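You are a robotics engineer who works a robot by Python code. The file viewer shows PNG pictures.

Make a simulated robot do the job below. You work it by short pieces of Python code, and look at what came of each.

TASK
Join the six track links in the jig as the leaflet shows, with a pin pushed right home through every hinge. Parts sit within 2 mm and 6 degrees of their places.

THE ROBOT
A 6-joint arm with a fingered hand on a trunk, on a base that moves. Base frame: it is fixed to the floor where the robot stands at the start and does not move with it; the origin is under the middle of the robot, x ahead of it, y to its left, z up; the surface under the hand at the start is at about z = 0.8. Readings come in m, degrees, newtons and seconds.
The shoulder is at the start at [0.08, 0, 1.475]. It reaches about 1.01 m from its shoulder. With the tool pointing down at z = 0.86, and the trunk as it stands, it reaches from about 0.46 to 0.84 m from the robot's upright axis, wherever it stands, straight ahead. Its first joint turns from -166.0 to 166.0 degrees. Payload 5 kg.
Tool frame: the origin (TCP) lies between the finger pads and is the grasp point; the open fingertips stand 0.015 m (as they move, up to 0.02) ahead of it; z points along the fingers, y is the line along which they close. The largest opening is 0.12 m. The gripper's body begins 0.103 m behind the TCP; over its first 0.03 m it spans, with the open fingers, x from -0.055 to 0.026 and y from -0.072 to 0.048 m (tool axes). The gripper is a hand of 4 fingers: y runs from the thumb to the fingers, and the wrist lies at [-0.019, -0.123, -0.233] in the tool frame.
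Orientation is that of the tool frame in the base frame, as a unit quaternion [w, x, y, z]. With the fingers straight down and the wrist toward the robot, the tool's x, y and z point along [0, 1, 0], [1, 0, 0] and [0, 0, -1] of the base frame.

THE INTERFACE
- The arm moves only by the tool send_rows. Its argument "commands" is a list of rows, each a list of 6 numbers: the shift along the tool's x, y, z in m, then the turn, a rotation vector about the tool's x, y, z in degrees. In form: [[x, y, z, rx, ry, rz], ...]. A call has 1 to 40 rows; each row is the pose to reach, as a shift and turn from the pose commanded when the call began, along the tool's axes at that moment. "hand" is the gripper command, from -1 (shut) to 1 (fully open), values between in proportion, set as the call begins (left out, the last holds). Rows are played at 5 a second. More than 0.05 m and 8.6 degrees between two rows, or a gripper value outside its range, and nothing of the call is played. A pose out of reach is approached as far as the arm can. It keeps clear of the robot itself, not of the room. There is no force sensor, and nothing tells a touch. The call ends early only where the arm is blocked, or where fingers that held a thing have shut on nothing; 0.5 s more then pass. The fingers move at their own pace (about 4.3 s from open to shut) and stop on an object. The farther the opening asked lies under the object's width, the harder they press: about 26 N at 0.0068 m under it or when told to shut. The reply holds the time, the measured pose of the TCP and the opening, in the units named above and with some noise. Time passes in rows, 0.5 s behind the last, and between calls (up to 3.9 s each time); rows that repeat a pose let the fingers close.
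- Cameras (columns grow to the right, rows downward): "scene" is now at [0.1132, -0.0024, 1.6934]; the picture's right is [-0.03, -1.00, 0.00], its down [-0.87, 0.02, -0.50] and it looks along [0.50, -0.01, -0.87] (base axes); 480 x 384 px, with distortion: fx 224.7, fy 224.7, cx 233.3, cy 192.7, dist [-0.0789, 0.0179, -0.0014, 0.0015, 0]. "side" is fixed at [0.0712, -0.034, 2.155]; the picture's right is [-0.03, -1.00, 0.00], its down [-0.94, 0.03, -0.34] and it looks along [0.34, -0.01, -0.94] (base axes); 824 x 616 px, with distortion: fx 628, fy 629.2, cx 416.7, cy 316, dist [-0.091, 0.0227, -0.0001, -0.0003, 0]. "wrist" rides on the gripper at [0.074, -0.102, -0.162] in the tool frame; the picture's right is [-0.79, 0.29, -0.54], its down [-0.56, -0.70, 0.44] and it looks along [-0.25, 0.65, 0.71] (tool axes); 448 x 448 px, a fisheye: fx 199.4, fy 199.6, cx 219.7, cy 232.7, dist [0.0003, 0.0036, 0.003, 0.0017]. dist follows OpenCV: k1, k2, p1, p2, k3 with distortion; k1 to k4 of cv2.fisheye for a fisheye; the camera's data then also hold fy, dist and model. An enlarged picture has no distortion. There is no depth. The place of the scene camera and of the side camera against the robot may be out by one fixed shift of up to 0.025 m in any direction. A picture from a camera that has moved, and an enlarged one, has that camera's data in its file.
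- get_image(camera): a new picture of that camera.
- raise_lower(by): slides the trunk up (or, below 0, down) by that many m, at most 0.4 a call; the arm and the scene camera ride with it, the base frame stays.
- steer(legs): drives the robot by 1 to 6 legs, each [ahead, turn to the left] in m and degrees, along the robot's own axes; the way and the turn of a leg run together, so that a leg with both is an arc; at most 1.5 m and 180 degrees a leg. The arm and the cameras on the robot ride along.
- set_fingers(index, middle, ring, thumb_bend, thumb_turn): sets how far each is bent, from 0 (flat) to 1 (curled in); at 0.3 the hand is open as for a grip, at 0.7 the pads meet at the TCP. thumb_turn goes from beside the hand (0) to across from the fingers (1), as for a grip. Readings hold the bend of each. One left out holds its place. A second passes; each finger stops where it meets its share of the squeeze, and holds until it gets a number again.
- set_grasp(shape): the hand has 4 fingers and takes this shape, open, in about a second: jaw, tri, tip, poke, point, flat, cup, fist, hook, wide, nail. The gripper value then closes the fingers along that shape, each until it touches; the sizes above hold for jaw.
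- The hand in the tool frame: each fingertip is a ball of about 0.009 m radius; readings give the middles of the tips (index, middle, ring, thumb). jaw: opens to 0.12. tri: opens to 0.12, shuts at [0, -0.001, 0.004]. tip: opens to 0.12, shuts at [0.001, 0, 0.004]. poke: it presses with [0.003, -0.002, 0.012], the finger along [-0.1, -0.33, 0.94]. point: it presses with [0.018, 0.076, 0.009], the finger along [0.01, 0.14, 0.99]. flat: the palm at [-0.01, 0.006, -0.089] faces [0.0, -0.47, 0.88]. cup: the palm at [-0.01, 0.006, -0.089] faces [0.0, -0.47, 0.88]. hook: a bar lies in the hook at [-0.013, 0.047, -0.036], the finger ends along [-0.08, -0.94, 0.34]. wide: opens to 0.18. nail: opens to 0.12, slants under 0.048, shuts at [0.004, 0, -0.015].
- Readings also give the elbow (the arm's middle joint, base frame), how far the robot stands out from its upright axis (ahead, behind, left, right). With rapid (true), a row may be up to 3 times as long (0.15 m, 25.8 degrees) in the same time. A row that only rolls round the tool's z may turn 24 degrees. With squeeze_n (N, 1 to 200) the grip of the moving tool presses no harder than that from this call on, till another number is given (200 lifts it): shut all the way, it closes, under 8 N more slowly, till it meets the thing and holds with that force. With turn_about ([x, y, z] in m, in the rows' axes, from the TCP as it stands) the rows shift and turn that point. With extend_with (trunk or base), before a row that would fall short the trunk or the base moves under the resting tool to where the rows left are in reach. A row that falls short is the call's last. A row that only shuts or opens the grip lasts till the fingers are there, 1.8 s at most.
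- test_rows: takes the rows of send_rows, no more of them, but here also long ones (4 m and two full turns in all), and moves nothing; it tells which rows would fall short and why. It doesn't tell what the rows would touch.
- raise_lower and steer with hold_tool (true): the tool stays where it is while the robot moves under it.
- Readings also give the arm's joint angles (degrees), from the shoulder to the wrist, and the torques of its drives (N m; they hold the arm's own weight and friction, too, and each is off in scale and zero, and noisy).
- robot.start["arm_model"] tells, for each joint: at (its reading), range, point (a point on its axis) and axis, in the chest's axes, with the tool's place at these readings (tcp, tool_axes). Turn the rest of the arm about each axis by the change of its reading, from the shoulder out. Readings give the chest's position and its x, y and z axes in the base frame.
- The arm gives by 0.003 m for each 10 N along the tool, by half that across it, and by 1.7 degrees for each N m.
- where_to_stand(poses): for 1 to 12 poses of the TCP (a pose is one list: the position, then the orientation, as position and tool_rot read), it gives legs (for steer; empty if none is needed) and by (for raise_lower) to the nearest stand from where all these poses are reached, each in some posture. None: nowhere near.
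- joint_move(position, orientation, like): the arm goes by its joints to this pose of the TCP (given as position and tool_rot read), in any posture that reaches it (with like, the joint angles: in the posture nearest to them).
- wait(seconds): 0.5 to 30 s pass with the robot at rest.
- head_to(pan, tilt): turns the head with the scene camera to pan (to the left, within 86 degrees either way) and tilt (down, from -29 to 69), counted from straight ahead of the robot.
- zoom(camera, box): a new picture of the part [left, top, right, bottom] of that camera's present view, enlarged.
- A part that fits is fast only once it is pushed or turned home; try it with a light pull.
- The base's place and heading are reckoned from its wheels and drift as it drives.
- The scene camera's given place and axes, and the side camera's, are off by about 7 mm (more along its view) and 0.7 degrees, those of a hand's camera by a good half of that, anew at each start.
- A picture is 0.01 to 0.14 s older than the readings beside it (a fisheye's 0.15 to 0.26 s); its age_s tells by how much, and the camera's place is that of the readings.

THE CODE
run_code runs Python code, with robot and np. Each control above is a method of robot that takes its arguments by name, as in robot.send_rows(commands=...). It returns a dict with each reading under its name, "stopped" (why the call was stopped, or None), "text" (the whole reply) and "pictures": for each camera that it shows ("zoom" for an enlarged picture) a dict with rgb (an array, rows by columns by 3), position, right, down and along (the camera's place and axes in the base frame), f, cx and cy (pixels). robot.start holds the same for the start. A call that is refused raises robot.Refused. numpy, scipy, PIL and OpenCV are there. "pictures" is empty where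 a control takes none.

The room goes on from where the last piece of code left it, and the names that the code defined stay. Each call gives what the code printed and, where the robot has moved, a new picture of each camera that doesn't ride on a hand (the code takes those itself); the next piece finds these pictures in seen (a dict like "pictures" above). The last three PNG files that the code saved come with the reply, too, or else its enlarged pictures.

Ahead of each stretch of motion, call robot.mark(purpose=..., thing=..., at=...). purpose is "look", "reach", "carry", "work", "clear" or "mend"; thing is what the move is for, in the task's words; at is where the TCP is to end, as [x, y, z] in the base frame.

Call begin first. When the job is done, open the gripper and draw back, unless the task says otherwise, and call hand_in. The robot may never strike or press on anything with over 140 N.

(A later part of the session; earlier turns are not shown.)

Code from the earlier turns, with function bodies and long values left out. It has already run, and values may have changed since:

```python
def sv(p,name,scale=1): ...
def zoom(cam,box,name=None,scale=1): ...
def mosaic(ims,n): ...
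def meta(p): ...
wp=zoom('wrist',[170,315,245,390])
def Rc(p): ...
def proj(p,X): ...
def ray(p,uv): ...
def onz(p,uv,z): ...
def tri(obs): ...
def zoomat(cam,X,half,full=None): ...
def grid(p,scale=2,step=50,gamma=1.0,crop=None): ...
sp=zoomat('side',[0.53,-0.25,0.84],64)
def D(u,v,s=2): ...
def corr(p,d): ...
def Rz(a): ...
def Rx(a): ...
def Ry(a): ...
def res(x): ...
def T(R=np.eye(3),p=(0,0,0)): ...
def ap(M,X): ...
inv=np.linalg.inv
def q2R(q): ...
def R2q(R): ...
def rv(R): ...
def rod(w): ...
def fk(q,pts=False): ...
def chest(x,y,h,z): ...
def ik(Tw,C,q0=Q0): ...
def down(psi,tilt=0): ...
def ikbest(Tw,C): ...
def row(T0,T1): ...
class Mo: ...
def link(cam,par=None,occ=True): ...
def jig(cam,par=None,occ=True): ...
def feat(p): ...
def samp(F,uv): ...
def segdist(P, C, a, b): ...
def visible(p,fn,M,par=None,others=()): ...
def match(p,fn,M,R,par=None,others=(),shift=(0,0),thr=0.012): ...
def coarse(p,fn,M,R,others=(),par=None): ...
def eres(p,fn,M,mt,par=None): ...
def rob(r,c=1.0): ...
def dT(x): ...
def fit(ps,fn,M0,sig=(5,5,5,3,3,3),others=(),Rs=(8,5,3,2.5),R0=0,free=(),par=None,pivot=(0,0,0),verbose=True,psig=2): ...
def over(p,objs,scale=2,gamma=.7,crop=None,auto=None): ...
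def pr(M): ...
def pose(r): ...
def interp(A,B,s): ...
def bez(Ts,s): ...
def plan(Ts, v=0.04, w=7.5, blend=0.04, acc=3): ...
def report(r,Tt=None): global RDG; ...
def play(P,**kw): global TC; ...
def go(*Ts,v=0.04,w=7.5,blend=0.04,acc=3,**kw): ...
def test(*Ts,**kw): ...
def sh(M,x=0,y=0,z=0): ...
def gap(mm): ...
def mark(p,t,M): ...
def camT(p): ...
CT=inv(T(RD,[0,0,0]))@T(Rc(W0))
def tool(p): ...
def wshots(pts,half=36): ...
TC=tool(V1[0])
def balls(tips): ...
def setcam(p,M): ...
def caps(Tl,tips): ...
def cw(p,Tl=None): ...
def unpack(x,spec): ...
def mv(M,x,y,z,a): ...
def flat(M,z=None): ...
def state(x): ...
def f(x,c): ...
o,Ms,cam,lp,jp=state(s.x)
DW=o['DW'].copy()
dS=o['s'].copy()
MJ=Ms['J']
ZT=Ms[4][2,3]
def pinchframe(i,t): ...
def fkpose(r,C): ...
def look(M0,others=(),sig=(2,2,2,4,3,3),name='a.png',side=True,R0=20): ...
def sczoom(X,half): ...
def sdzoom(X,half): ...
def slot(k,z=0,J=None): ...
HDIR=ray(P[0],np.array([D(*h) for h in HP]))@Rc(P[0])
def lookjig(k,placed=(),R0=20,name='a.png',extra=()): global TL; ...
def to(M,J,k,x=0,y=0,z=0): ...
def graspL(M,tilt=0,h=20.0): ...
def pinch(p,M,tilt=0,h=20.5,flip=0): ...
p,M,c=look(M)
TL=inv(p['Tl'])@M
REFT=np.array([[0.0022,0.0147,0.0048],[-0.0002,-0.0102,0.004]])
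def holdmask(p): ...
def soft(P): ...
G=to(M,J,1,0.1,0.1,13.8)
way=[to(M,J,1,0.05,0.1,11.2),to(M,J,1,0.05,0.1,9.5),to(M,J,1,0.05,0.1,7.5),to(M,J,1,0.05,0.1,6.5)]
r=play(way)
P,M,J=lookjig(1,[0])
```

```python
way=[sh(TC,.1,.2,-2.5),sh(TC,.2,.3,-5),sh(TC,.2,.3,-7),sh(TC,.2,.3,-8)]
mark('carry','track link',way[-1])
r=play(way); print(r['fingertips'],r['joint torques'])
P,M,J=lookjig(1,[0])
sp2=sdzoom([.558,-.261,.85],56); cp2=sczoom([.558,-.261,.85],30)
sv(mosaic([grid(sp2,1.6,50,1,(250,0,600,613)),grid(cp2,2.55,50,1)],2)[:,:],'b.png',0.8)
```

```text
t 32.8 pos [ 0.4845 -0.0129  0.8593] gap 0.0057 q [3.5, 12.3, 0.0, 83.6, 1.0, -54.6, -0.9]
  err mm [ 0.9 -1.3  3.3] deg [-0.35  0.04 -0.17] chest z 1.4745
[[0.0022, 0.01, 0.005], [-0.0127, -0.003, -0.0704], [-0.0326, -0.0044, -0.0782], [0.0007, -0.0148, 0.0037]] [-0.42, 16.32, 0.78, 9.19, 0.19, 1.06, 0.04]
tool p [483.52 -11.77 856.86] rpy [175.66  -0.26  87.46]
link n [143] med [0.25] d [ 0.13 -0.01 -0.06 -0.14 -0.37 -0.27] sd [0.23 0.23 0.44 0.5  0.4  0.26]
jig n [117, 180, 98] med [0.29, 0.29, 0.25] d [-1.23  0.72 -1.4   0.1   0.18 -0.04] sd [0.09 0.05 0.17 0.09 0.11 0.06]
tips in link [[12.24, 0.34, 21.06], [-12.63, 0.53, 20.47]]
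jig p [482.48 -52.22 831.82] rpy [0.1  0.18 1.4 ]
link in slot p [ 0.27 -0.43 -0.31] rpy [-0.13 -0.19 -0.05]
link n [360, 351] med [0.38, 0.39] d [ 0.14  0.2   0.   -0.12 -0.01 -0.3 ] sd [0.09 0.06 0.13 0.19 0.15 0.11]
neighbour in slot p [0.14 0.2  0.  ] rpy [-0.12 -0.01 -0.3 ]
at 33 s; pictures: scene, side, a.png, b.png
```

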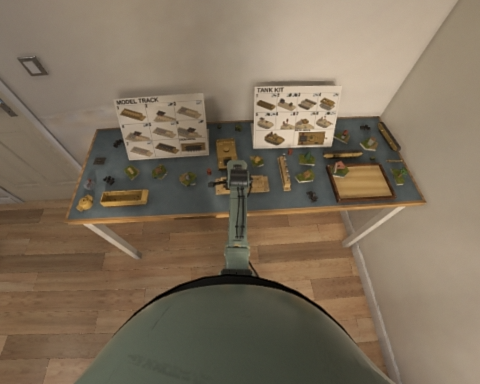

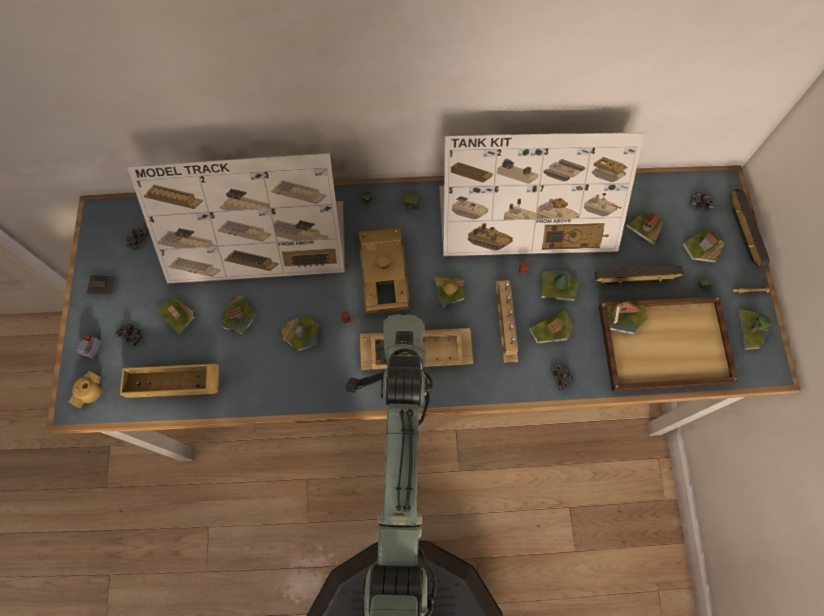

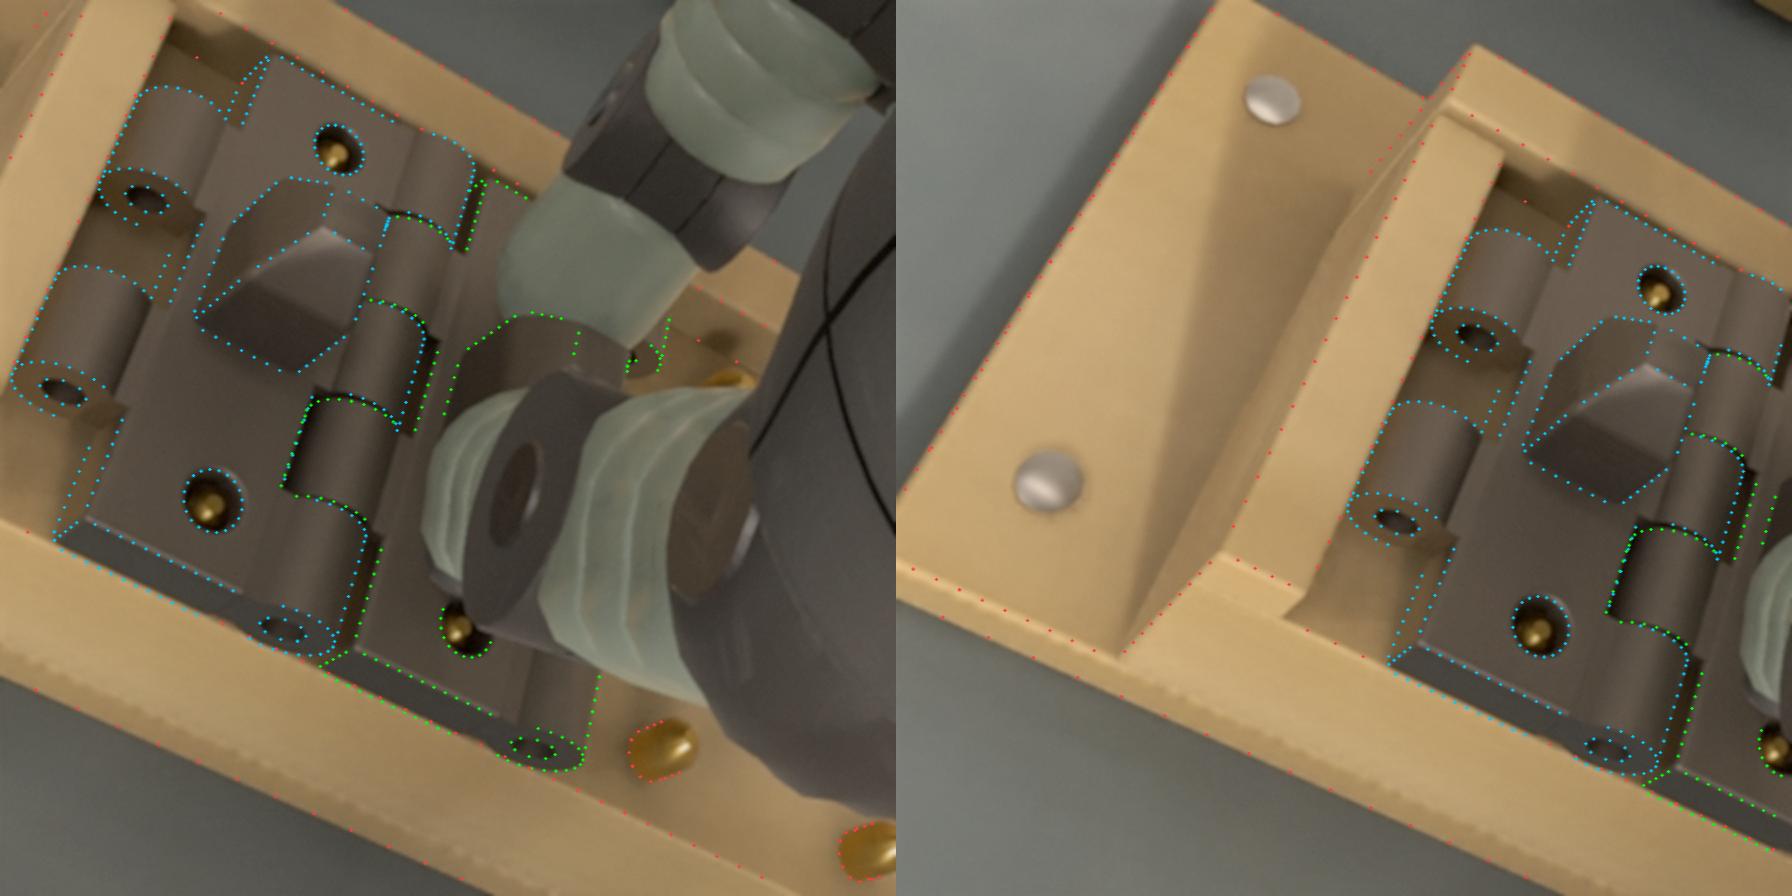

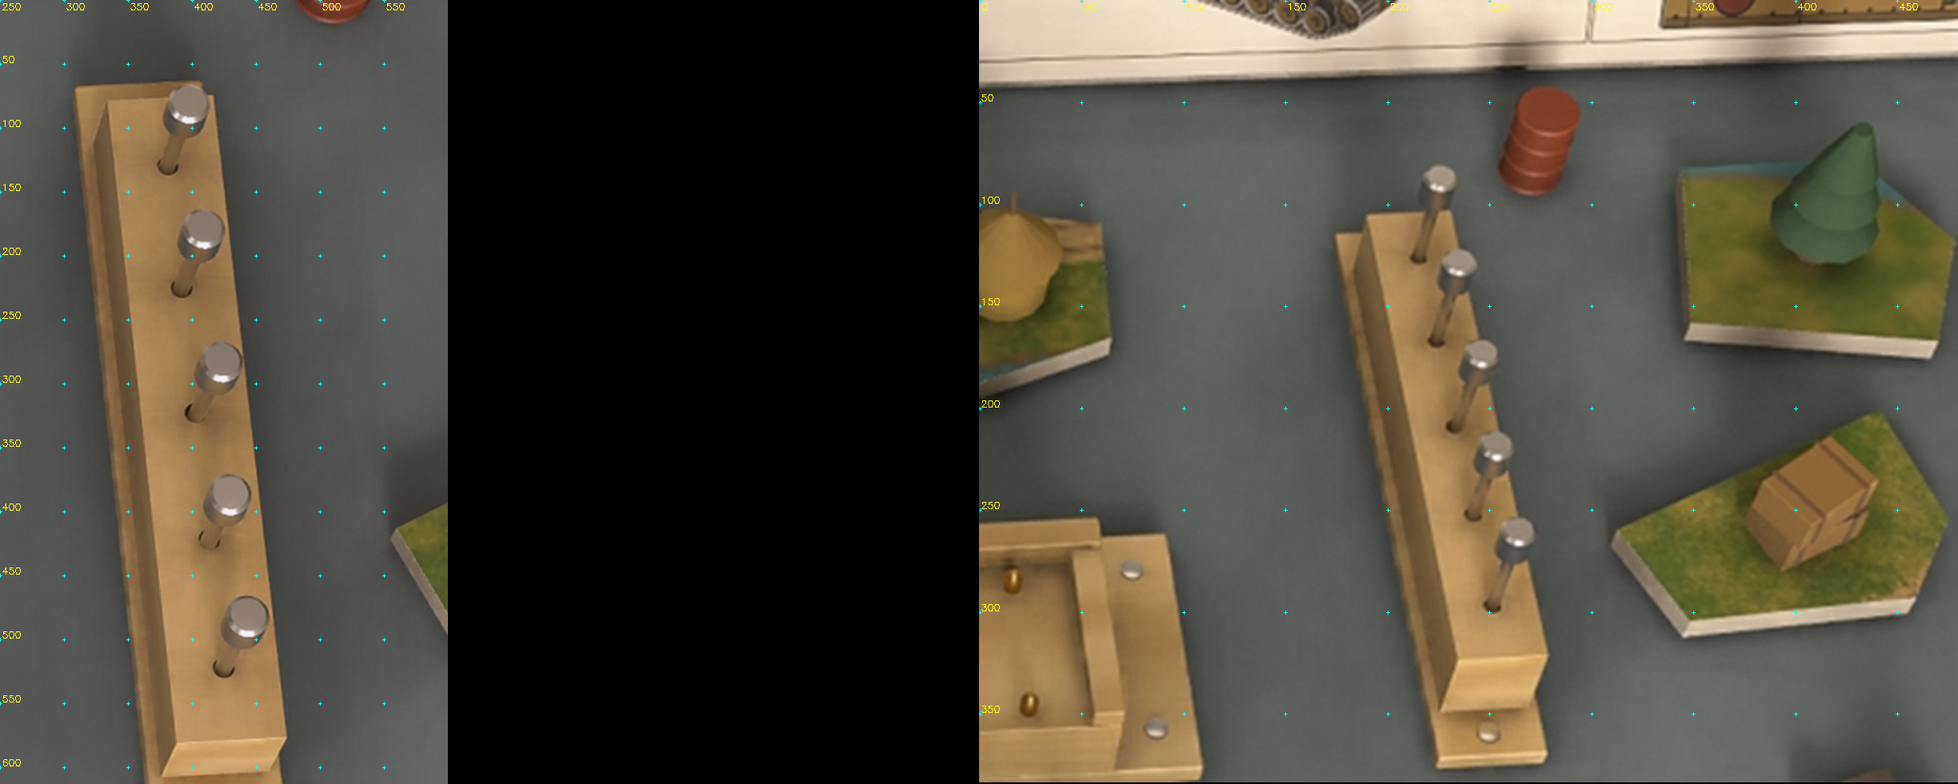

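```python
lib=r'''
PP=dict(R=5,hl=5,ch=1,r=1.9,Ls=55,Lt=59,rt=0.7, hx=82,hy=13,bx=98,by=16,bz=-28.5,tz=-33.5,sp=32,rho=2.4)
def pin(cam,par=None,occ=True):
    g={**PP,**(par or {})}; m=Mo(cam,occ); R,hl,ch,r,Ls,Lt,rt=[g[n] for n in 'R hl ch r Ls Lt rt'.split()]
    m.ocyl([-hl+ch,0,0],0,2*hl-ch,R); m.ocyl([-hl,0,0],0,ch,R-ch); m.ocyl([hl,0,0],0,Ls-hl,r); m.ocyl([Ls,0,0],0,Lt-Ls,rt+.13)
    m.sil([-hl+ch,0,0],0,2*hl-ch,R,10); m.circ([hl,0,0],0,R,36); m.circ([-hl,0,0],0,R-ch,24,w=.5); m.circ([-hl+ch,0,0],0,R,24,w=.5)
    m.sil([hl,0,0],0,Ls-hl,r,50); m.sil([Ls,0,0],0,Lt-Ls,r,6,rt); m.circ([Lt,0,0],0,rt,6)
    return m.done()
def holder(cam,par=None,occ=True):
    g={**PP,**(par or {})}; m=Mo(cam,occ); hx,hy,bx,by,bz,tz=[g[n] for n in 'hx hy bx by bz tz'.split()]
    m.obox([-hx,-hy,tz],[hx,hy,0]); m.obox([-bx,-by,tz-5],[bx,by,bz]); m.rect(-hx,hx,-hy,hy,0,70,14); m.rect(-bx,bx,-by,by,bz,70,14,.7); m.rect(-bx,bx,-by,by,tz,50,10,.5)
    for a in (1,-1):
        for b in (1,-1): m.line([a*hx,b*hy,bz],[a*hx,b*hy,0],12)
    for i in range(5): m.circ([g['sp']*(i-2),0,0],2,g['rho'],12)
    return m.done()
'''
open('lib4.py','w').write(lib); exec(lib)
spc=corr(sp,dS)
hs=[onz(spc,D(*u),ZT+.0335) for u in [(870,900),(851,724),(832,551),(813,381),(794,213)]]
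ht=[onz(spc,D(*u),ZT+.068) for u in [(904,828),(880,661),(868,480),(844,298),(824,128)]]
MH=T(Rz(np.degrees(np.arctan2(*(hs[4]-hs[0])[1::-1]))),np.mean(hs,0))
def pinpose(c,d,yref=(0,1,0)):
    d=np.array(d)/np.linalg.norm(d); z=np.cross(d,yref); z/=np.linalg.norm(z); return T(np.c_[d,np.cross(z,d),z],c)
MP=[pinpose(t+.005*(h-t)/np.linalg.norm(h-t),h-t) for h,t in zip(hs,ht)]
wpc=cam('w0',wp); wpc['masks']=[[(130,190),(210,195),(325,140),(448,50),(448,0),(190,0),(130,100)]]
MH,pa=fit([sp2,cp2,wpc],holder,MH,(2,2,2,.1,.1,.5),others=[(pin,m) for m in MP],free='hx hy bx by bz tz sp rho'.split(),psig=1); print(pr(MH)); PP.update({k:float(v) for k,v in pa.items()})
for i in range(5):
    MP[i],pa=fit([sp2,cp2,wpc],pin,MP[i],(2,2,2,.01,2,2),others=[(holder,MH)],free='R hl ch r'.split(),psig=.5,Rs=(4,3,2)); print(MP[i][:3,3]*1000,MP[i][:3,0])
ob=[(holder,MH)]+[(pin,m) for m in MP]
sv(mosaic([over(sp2,ob,2.5,crop=(300,250,540,613)),over(cp2,ob,4,crop=(180,150,330,384)),over(wpc,ob,3,crop=(120,130,330,430))],3),'a.png')
```

```text
holder n [371, 377, 165] med [0.14, 0.15, 0.26] d [-0.09  0.28  0.81 -0.03 -0.01  0.02] sd [0.13 0.07 0.27 0.1  0.09 0.05]
{'hx': (81.8, 0.13), 'hy': (12.97, 0.04), 'bx': (98.07, 0.19), 'by': (15.61, 0.13), 'bz': (-29.28, 0.41), 'tz': (-31.52, 0.71), 'sp': (31.98, 0.09), 'rho': (2.57, 0.09)}
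p [ 558.87 -260.96  833.51] rpy [-0.03 -0.01  1.44]
pin n [111, 126, 123] med [0.31, 0.32, 0.39] d [-2.25  0.37 -0.42  0.   -1.94 -0.86] sd [0.45 0.15 0.16 0.01 0.55 0.61]
{'R': (4.93, 0.09), 'hl': (4.89, 0.28), 'ch': (0.88, 0.23), 'r': (1.95, 0.11)}
[ 496.2658 -263.1944  864.4875] [-0.0216  0.0099 -0.9997]
pin n [114, 127, 124] med [0.33, 0.34, 0.3] d [-2.31  0.45 -0.57  0.   -0.14 -0.05] sd [0.49 0.15 0.16 0.01 0.66 0.59]
{'R': (4.95, 0.09), 'hl': (4.88, 0.3), 'ch': (0.88, 0.24), 'r': (1.97, 0.11)}
[ 526.125  -261.5667  864.5021] [ 0.0115 -0.0023 -0.9999]
pin n [115, 122, 59] med [0.34, 0.48, 0.48] d [-1.54  0.09 -0.13 -0.    0.   -0.44] sd [0.69 0.21 0.31 0.01 1.46 0.88]
{'R': (5.03, 0.11), 'hl': (4.93, 0.33), 'ch': (0.92, 0.25), 'r': (1.97, 0.15)}
[ 559.2666 -262.4058  863.7522] [-0.0131  0.0307 -0.9994]
numpy/_core/fromnumeric.py:3860: RuntimeWarning: Mean of empty slice.
  return _methods._mean(a, axis=axis, dtype=dtype,
numpy/_core/_methods.py:144: RuntimeWarning: invalid value encountered in scalar divide
  ret = ret.dtype.type(ret / rcount)
pin n [122, 129, 0] med [0.22, 0.44, nan] d [-1.77  0.29 -0.28  0.   -0.44 -0.05] sd [1.06 0.26 0.57 0.01 1.66 0.8 ]
{'R': (4.99, 0.1), 'hl': (4.82, 0.32), 'ch': (0.89, 0.26), 'r': (2.0, 0.12)}
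[ 592.5311 -260.8369  864.0015] [-0.052   0.0199 -0.9984]
pin n [119, 126, 0] med [0.22, 0.44, nan] d [-1.14  0.21  0.19 -0.   -0.26 -0.29] sd [1.15 0.27 0.63 0.01 1.68 0.76]
{'R': (5.04, 0.1), 'hl': (5.01, 0.33), 'ch': (0.79, 0.27), 'r': (1.98, 0.12)}
[ 624.8179 -259.9646  863.3444] [-0.0487  0.0136 -0.9987]
at 33 s; pictures: a.png
```

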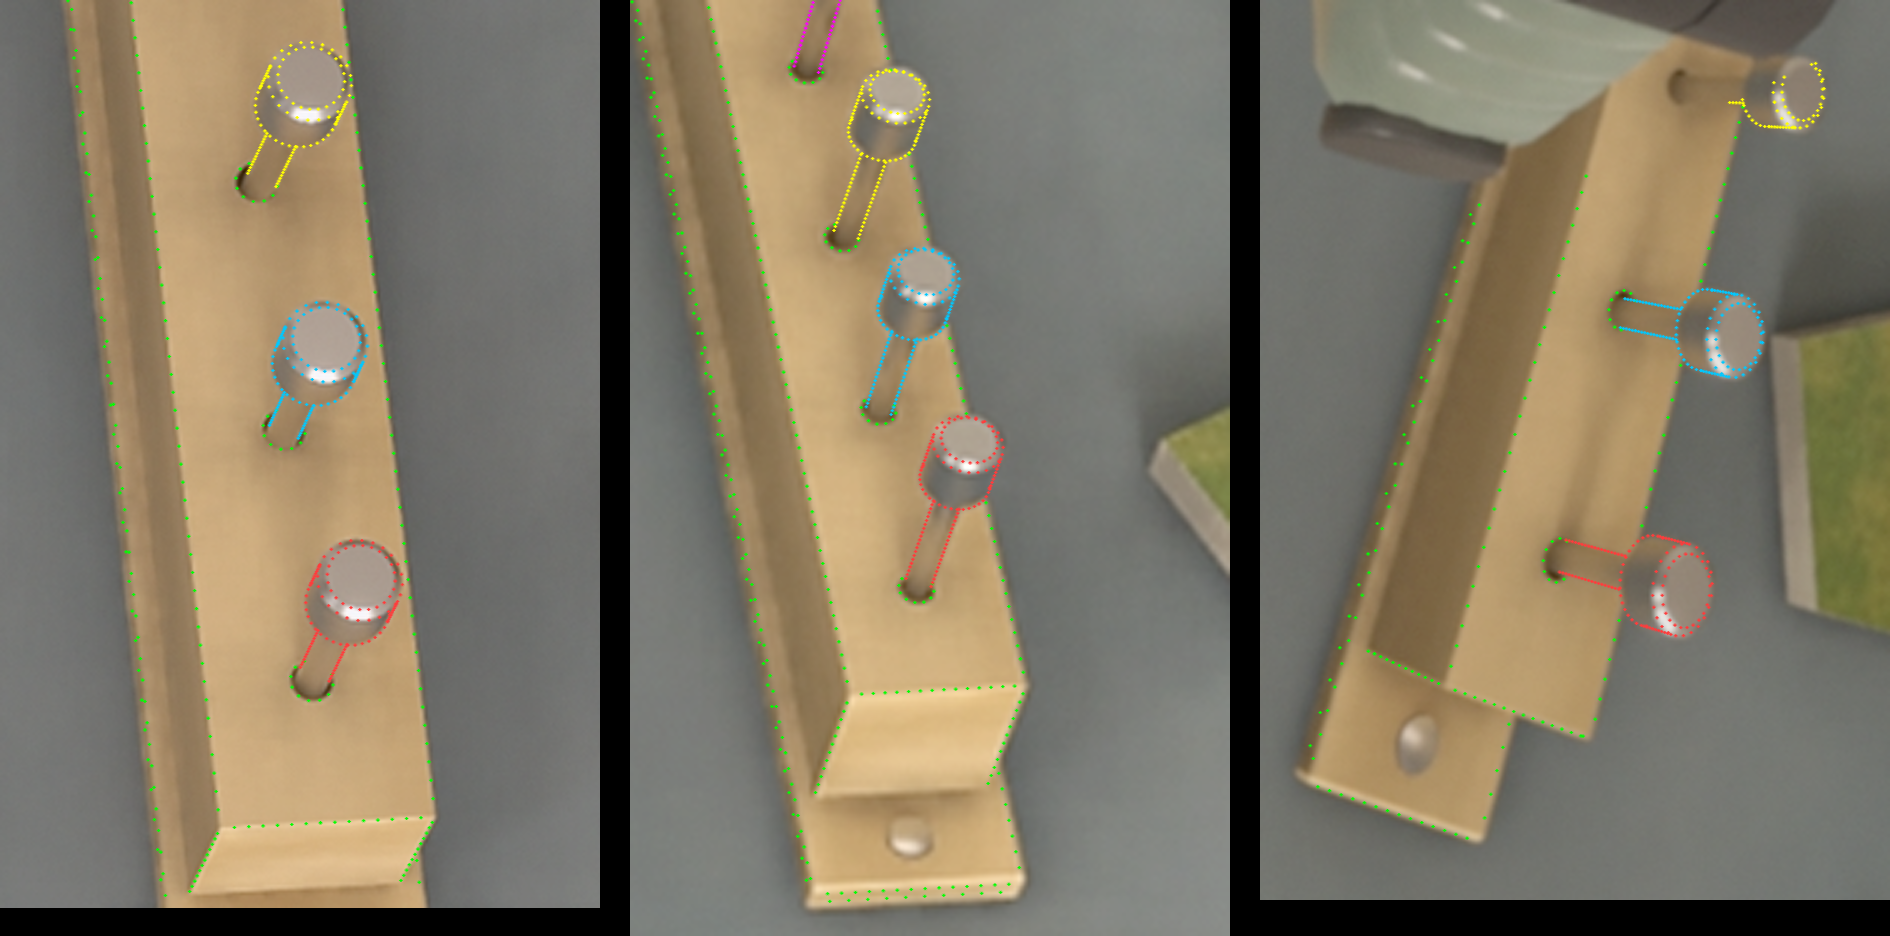

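```python
PP.update(r=1.98,ch=.9,R=4.98,hl=4.95,by=16,tz=-34,bz=-29)
PFP=pinchframe([.0022,.0115,.005],[0.0003,-.0125,.0037]); AL=50
def graspP(Mp,psi=45,back=0,al=None):
    d=Mp[:3,0]; R=rod(np.cross([0,0,-1],d))@down(psi,-(AL if al is None else al))
    return T(R,Mp[:3,3]+.0003*d)@T(p=[0,0,-back/1000])@inv(PFP)
TP=inv(graspP(MP[0]))@pinpose(MP[0][:3,3],MP[0][:3,0],-(graspP(MP[0])@PFP)[:3,1]); print(TP)
def hinge(k,out=0,J=None): return (MJ if J is None else J)@T(p=[-.033-out/1000,.056-.028*k,.005])
G=graspP(MP[0],back=7); I=hinge(0,62)@inv(TP)
way=[sh(TC,z=50),sh(graspP(MP[0],back=35),z=35),G]
test(*way,graspP(MP[0]),sh(graspP(MP[0]),z=60),sh(I,x=-20,z=60),I,hinge(0,5)@inv(TP))
if test(*way):
    mark('clear','track link',sh(TC,0,.8,1.8))
    play([sh(TC,0,.8,1.8)]*2,hand=gap(26))
    mark('reach','pin',G)
    r=play(soft(plan([TC,*way],v=0.035,blend=0.035))); print(r['fingertips'],r['joint torques'])
def lookpin(i,name='a.png',gone=0):
    V,F=wshots([MP[i][:3,3]+[0,0,-.012],ap(MH,[-.075,0,-.015])],[38,38]); P=[cw(v) for v in V]; p=P[0]; print('tool',pr(p['Tl']))
    H=fit(P,holder,MH,(2,2,2,.15,.15,.2),others=[(pin,m) for m in MP[i:]],R0=20); print(pr(H))
    M=fit(p,pin,H@inv(MH)@MP[i],(.5,.3,.3,.01,.7,.7),others=[(holder,H)]); 
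    A=inv(p['Tl']@PFP)@M; print('head in pinch frame',(A[:3,3]*1000).round(2),A[:3,0])
    c=sczoom(MP[i][:3,3],16); s=sdzoom(MP[i][:3,3],35)
    sv(mosaic([over(p,[(pin,M),(holder,H)],2),over(P[1],[(pin,M),(holder,H)],2),over(c,[],1.86),over(s,[],1.08)],2),name)
    return p,M,H
p,M,H=lookpin(0)
```

```text
[[ 0.7609 -0.0788  0.644   0.001 ]
 [-0.095  -0.9954 -0.0096 -0.0005]
 [ 0.6419 -0.0539 -0.7649  0.0042]
 [ 0.      0.      0.      1.    ]]
36 rows: every row is in reach
13 rows: every row is in reach
t 33.7 pos [ 0.4845 -0.0108  0.8594] gap 0.0091 q [3.4, 12.3, 0.0, 83.7, 0.8, -54.7, -0.8]
  err mm [0.9 0.  1.6] deg [-0.35  0.04 -0.17] chest z 1.4744
t 37.2 pos [ 0.4911 -0.2588  0.8727] gap 0.0284 q [30.9, 13.0, 0.0, 74.1, 47.0, -39.9, -114.0]
  err mm [ 0.1 -1.2  0.1] deg [ 0.11 -0.06  0.01] chest z 1.4744
[[0.0006, 0.0223, 0.005], [-0.0106, -0.0043, -0.0557], [-0.0335, -0.0078, -0.0653], [-0.0001, -0.0225, 0.0034]] [-0.25, 18.52, 0.87, 10.47, 1.34, 0.86, 0.1]
tool p [ 491.75 -258.32  872.99] rpy [172.33  48.19 128.53]
holder n [276, 279] med [0.16, 0.25] d [ 1.89 -0.28 -0.73 -0.13 -0.13 -0.05] sd [0.37 0.1  0.16 0.1  0.08 0.05]
p [ 560.77 -261.19  832.78] rpy [-0.16 -0.14  1.39]
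pin n [134] med [0.42] d [-0.98 -0.03  0.03 -0.    0.01  0.09] sd [0.13 0.11 0.29 0.01 0.66 0.32]
head in pinch frame [-0.33  1.19  7.24] [ 0.7634 -0.0014  0.6459]
at 37 s; pictures: scene, side, a.png
```

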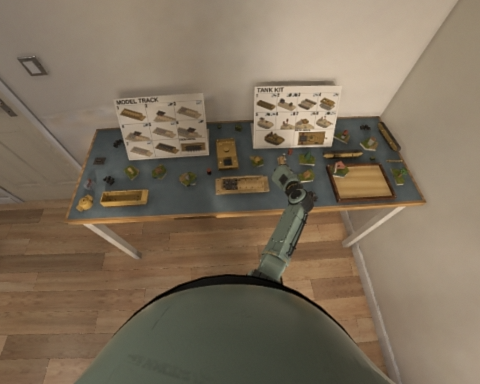

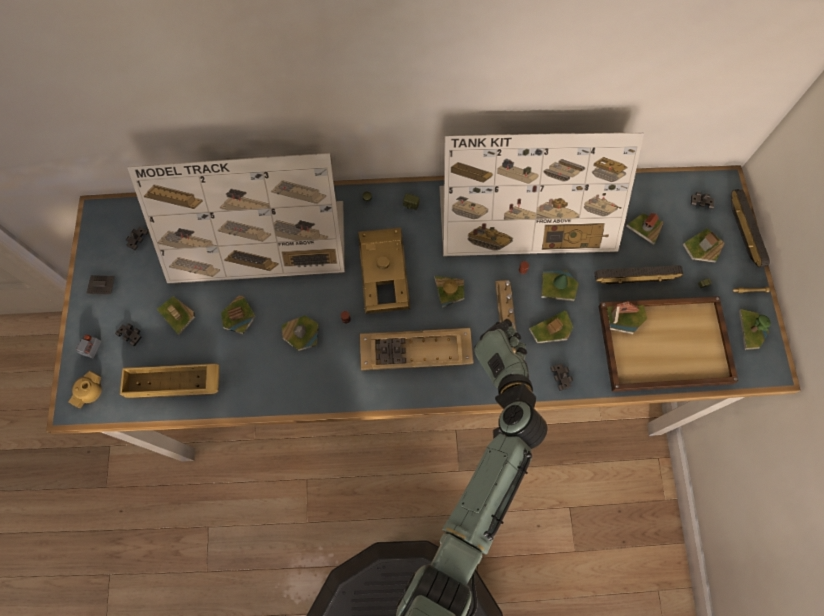

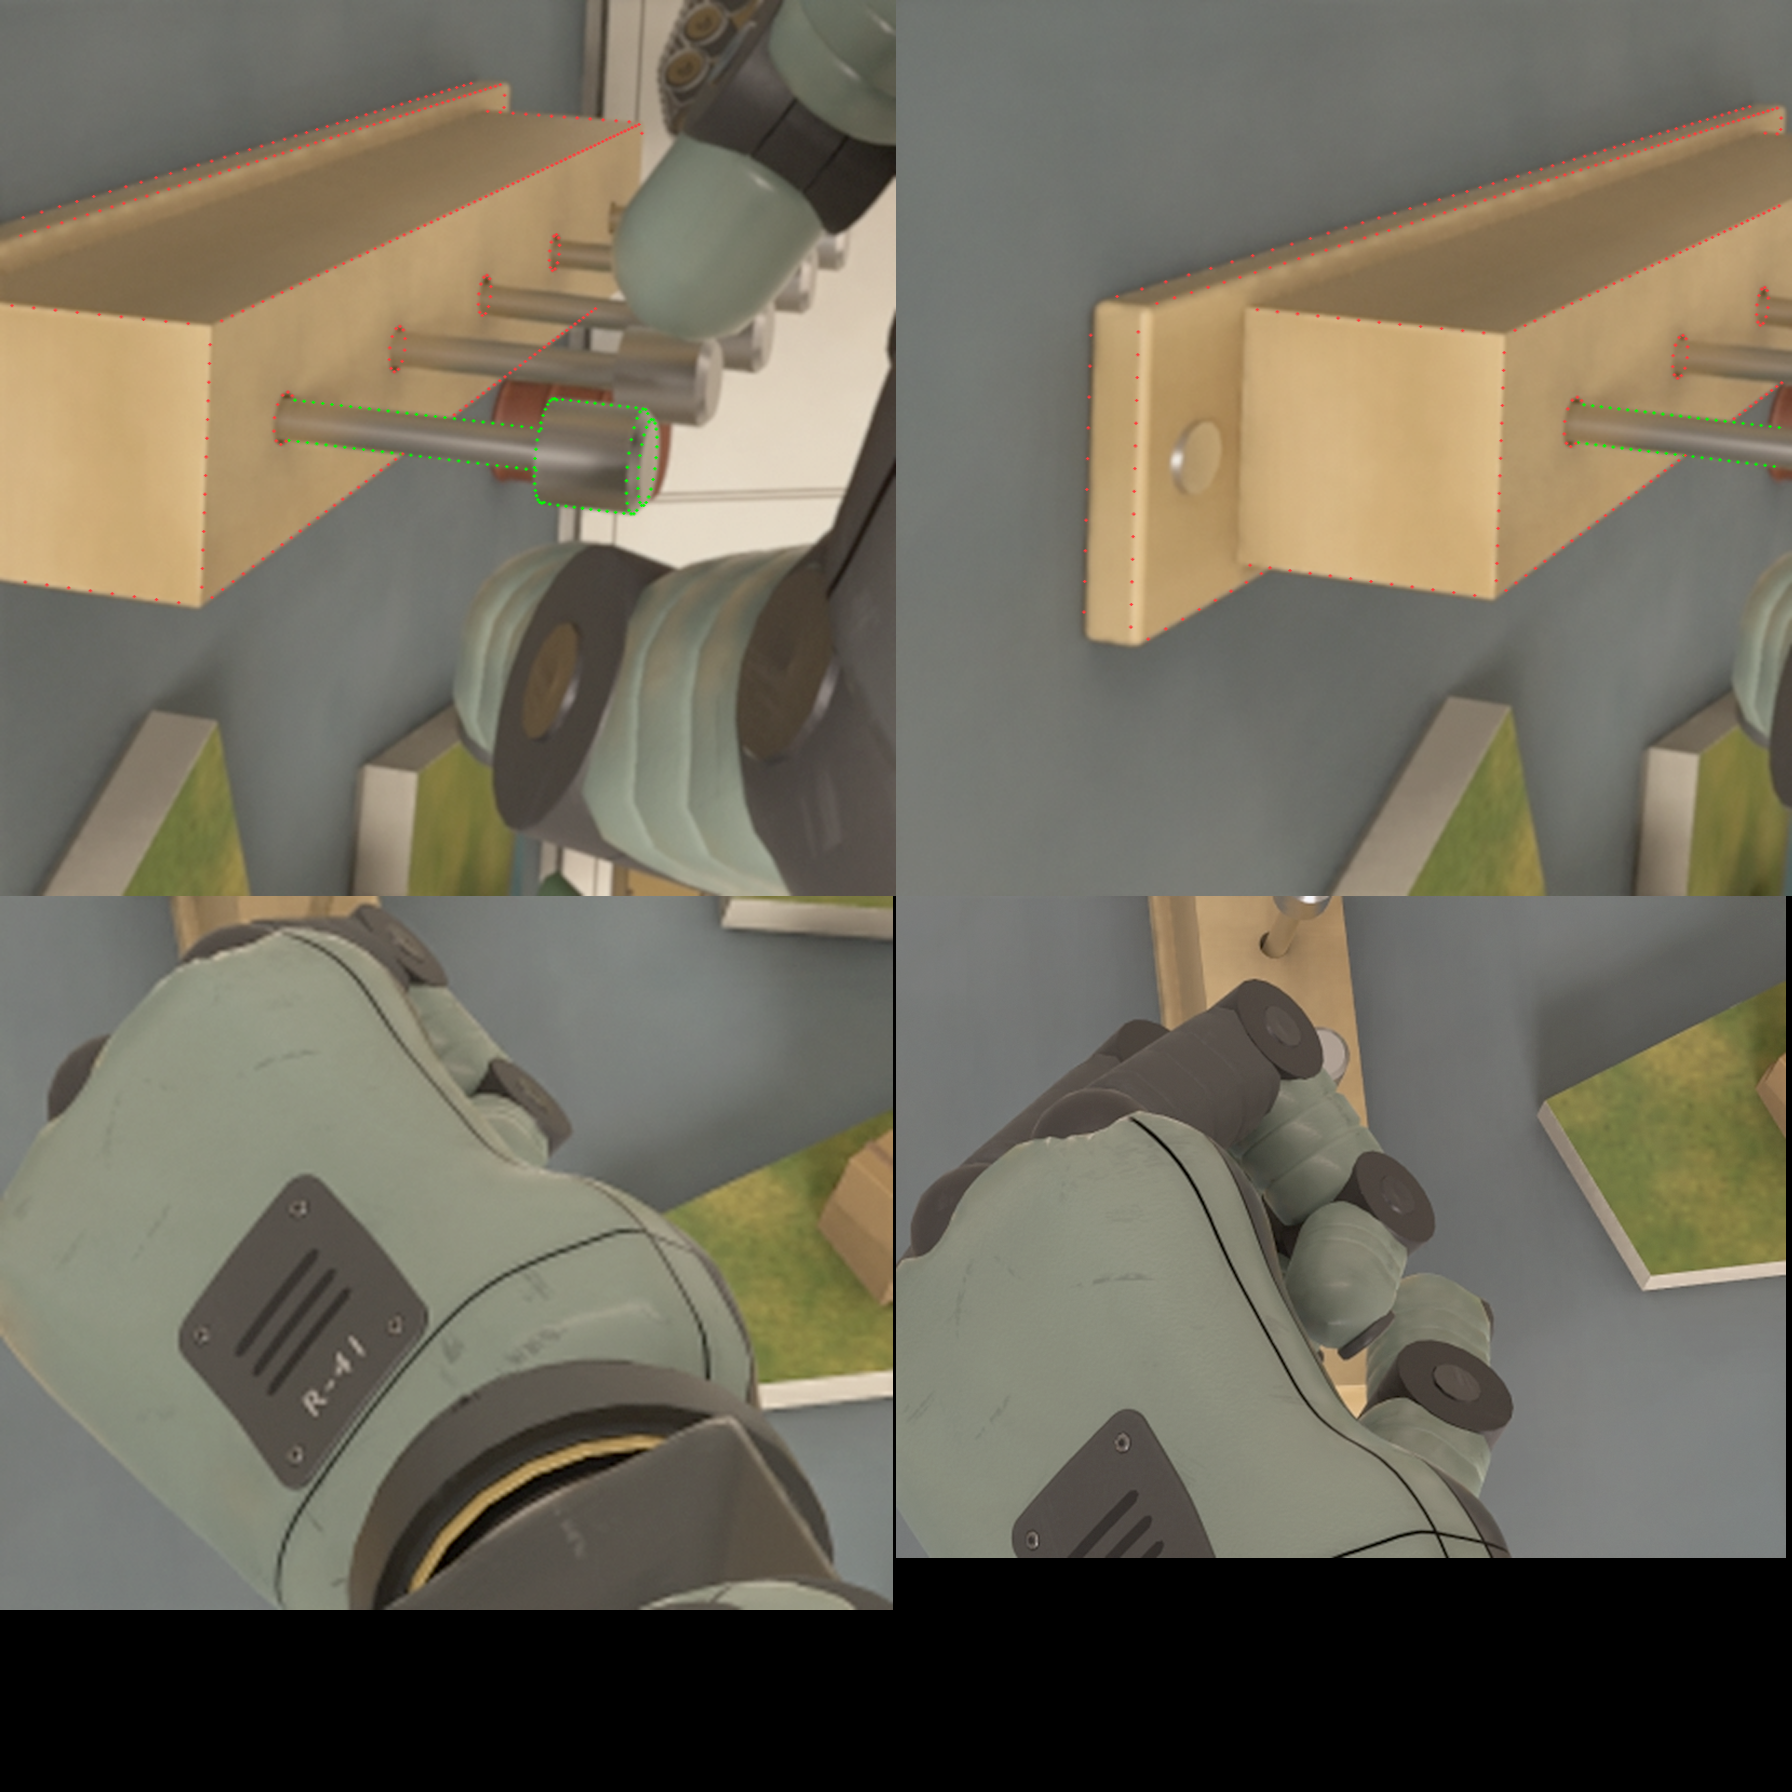

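```python
def checkjig(n,name='b.png',pins=()):
    s=sdzoom(ap(MJ,[-.005,.07-.014*(n-1),0]),max(40,12+7*n)); L=[(link,slot(i)) for i in range(n)]
    Js=fit(s,jig,MJ,(1,1,.1,.1,.1,.2),others=L,verbose=False); N=[]
    for i in range(n):
        N.append(fit(s,link,slot(i,0,Js),(1,1,.1,.5,.5,2),others=[(jig,Js)]+[(link,slot(j,0,Js)) for j in (i-1,i+1) if 0<=j<n],Rs=(4,3,2),verbose=False)); print('link',i+1,pr(inv(slot(i,0,Js))@N[-1]))
    sv(over(s,[(jig,Js)]+[(link,m) for m in N]+[(pin,hinge(k,0,Js)) for k in pins],2),name); return s,Js,N
s,Js,N=checkjig(2)
def pinchpin(p,M,psi=45):
    G=graspP(M,psi)@inv(p['Tl'])@TC
    mark('reach','pin',G)
    go(G,v=0.004,acc=1)
    r=play([G,G],hand=-1,squeeze_n=12); print(r['fingertips'],r['bend'],r['joint torques'])
pinchpin(p,M)
p,M,H=lookpin(0)
```

```text
link 1 p [0.09 0.18 0.  ] rpy [-0.    0.05 -0.22]
link 2 p [0.04 0.02 0.  ] rpy [-0.02  0.13 -0.07]
t 37.8 pos [ 0.4955 -0.2624  0.8695] gap 0.0284 q [30.7, 14.0, 0.0, 71.9, 47.7, -38.6, -115.5]
  err mm [-0.3 -1.7  1.7] deg [-0.09  0.12 -0.21] chest z 1.4744
t 39.9 pos [ 0.4951 -0.262   0.8695] gap 0.0044 q [30.7, 14.0, 0.0, 72.0, 47.8, -38.7, -115.4]
  err mm [-0.7 -1.3  1.7] deg [-0.09  0.12 -0.21] chest z 1.4744
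[[0.0035, 0.0098, 0.0049], [-0.0112, -0.0036, -0.0662], [-0.0324, -0.0071, -0.074], [0.0001, -0.0127, 0.0034]] [0.68, 0.99, 1.0, 0.67, 1.0] [-0.38, 18.45, 0.76, 10.59, 1.14, 0.72, 0.08]
tool p [ 496.56 -262.28  867.16] rpy [172.67  48.57 128.75]
holder n [241, 276] med [0.16, 0.23] d [ 1.52 -1.82 -1.49 -0.14 -0.14 -0.05] sd [0.36 0.1  0.17 0.1  0.09 0.06]
p [ 560.43 -262.74  832.03] rpy [-0.17 -0.14  1.39]
pin n [56] med [0.72] d [-0.49  0.24  0.1  -0.    0.1  -0.09] sd [0.33 0.18 0.29 0.01 0.69 0.48]
head in pinch frame [-0.09 -0.52  0.08] [ 0.7665 -0.0001  0.6422]
at 40 s; pictures: scene, side, b.png, a.png
```

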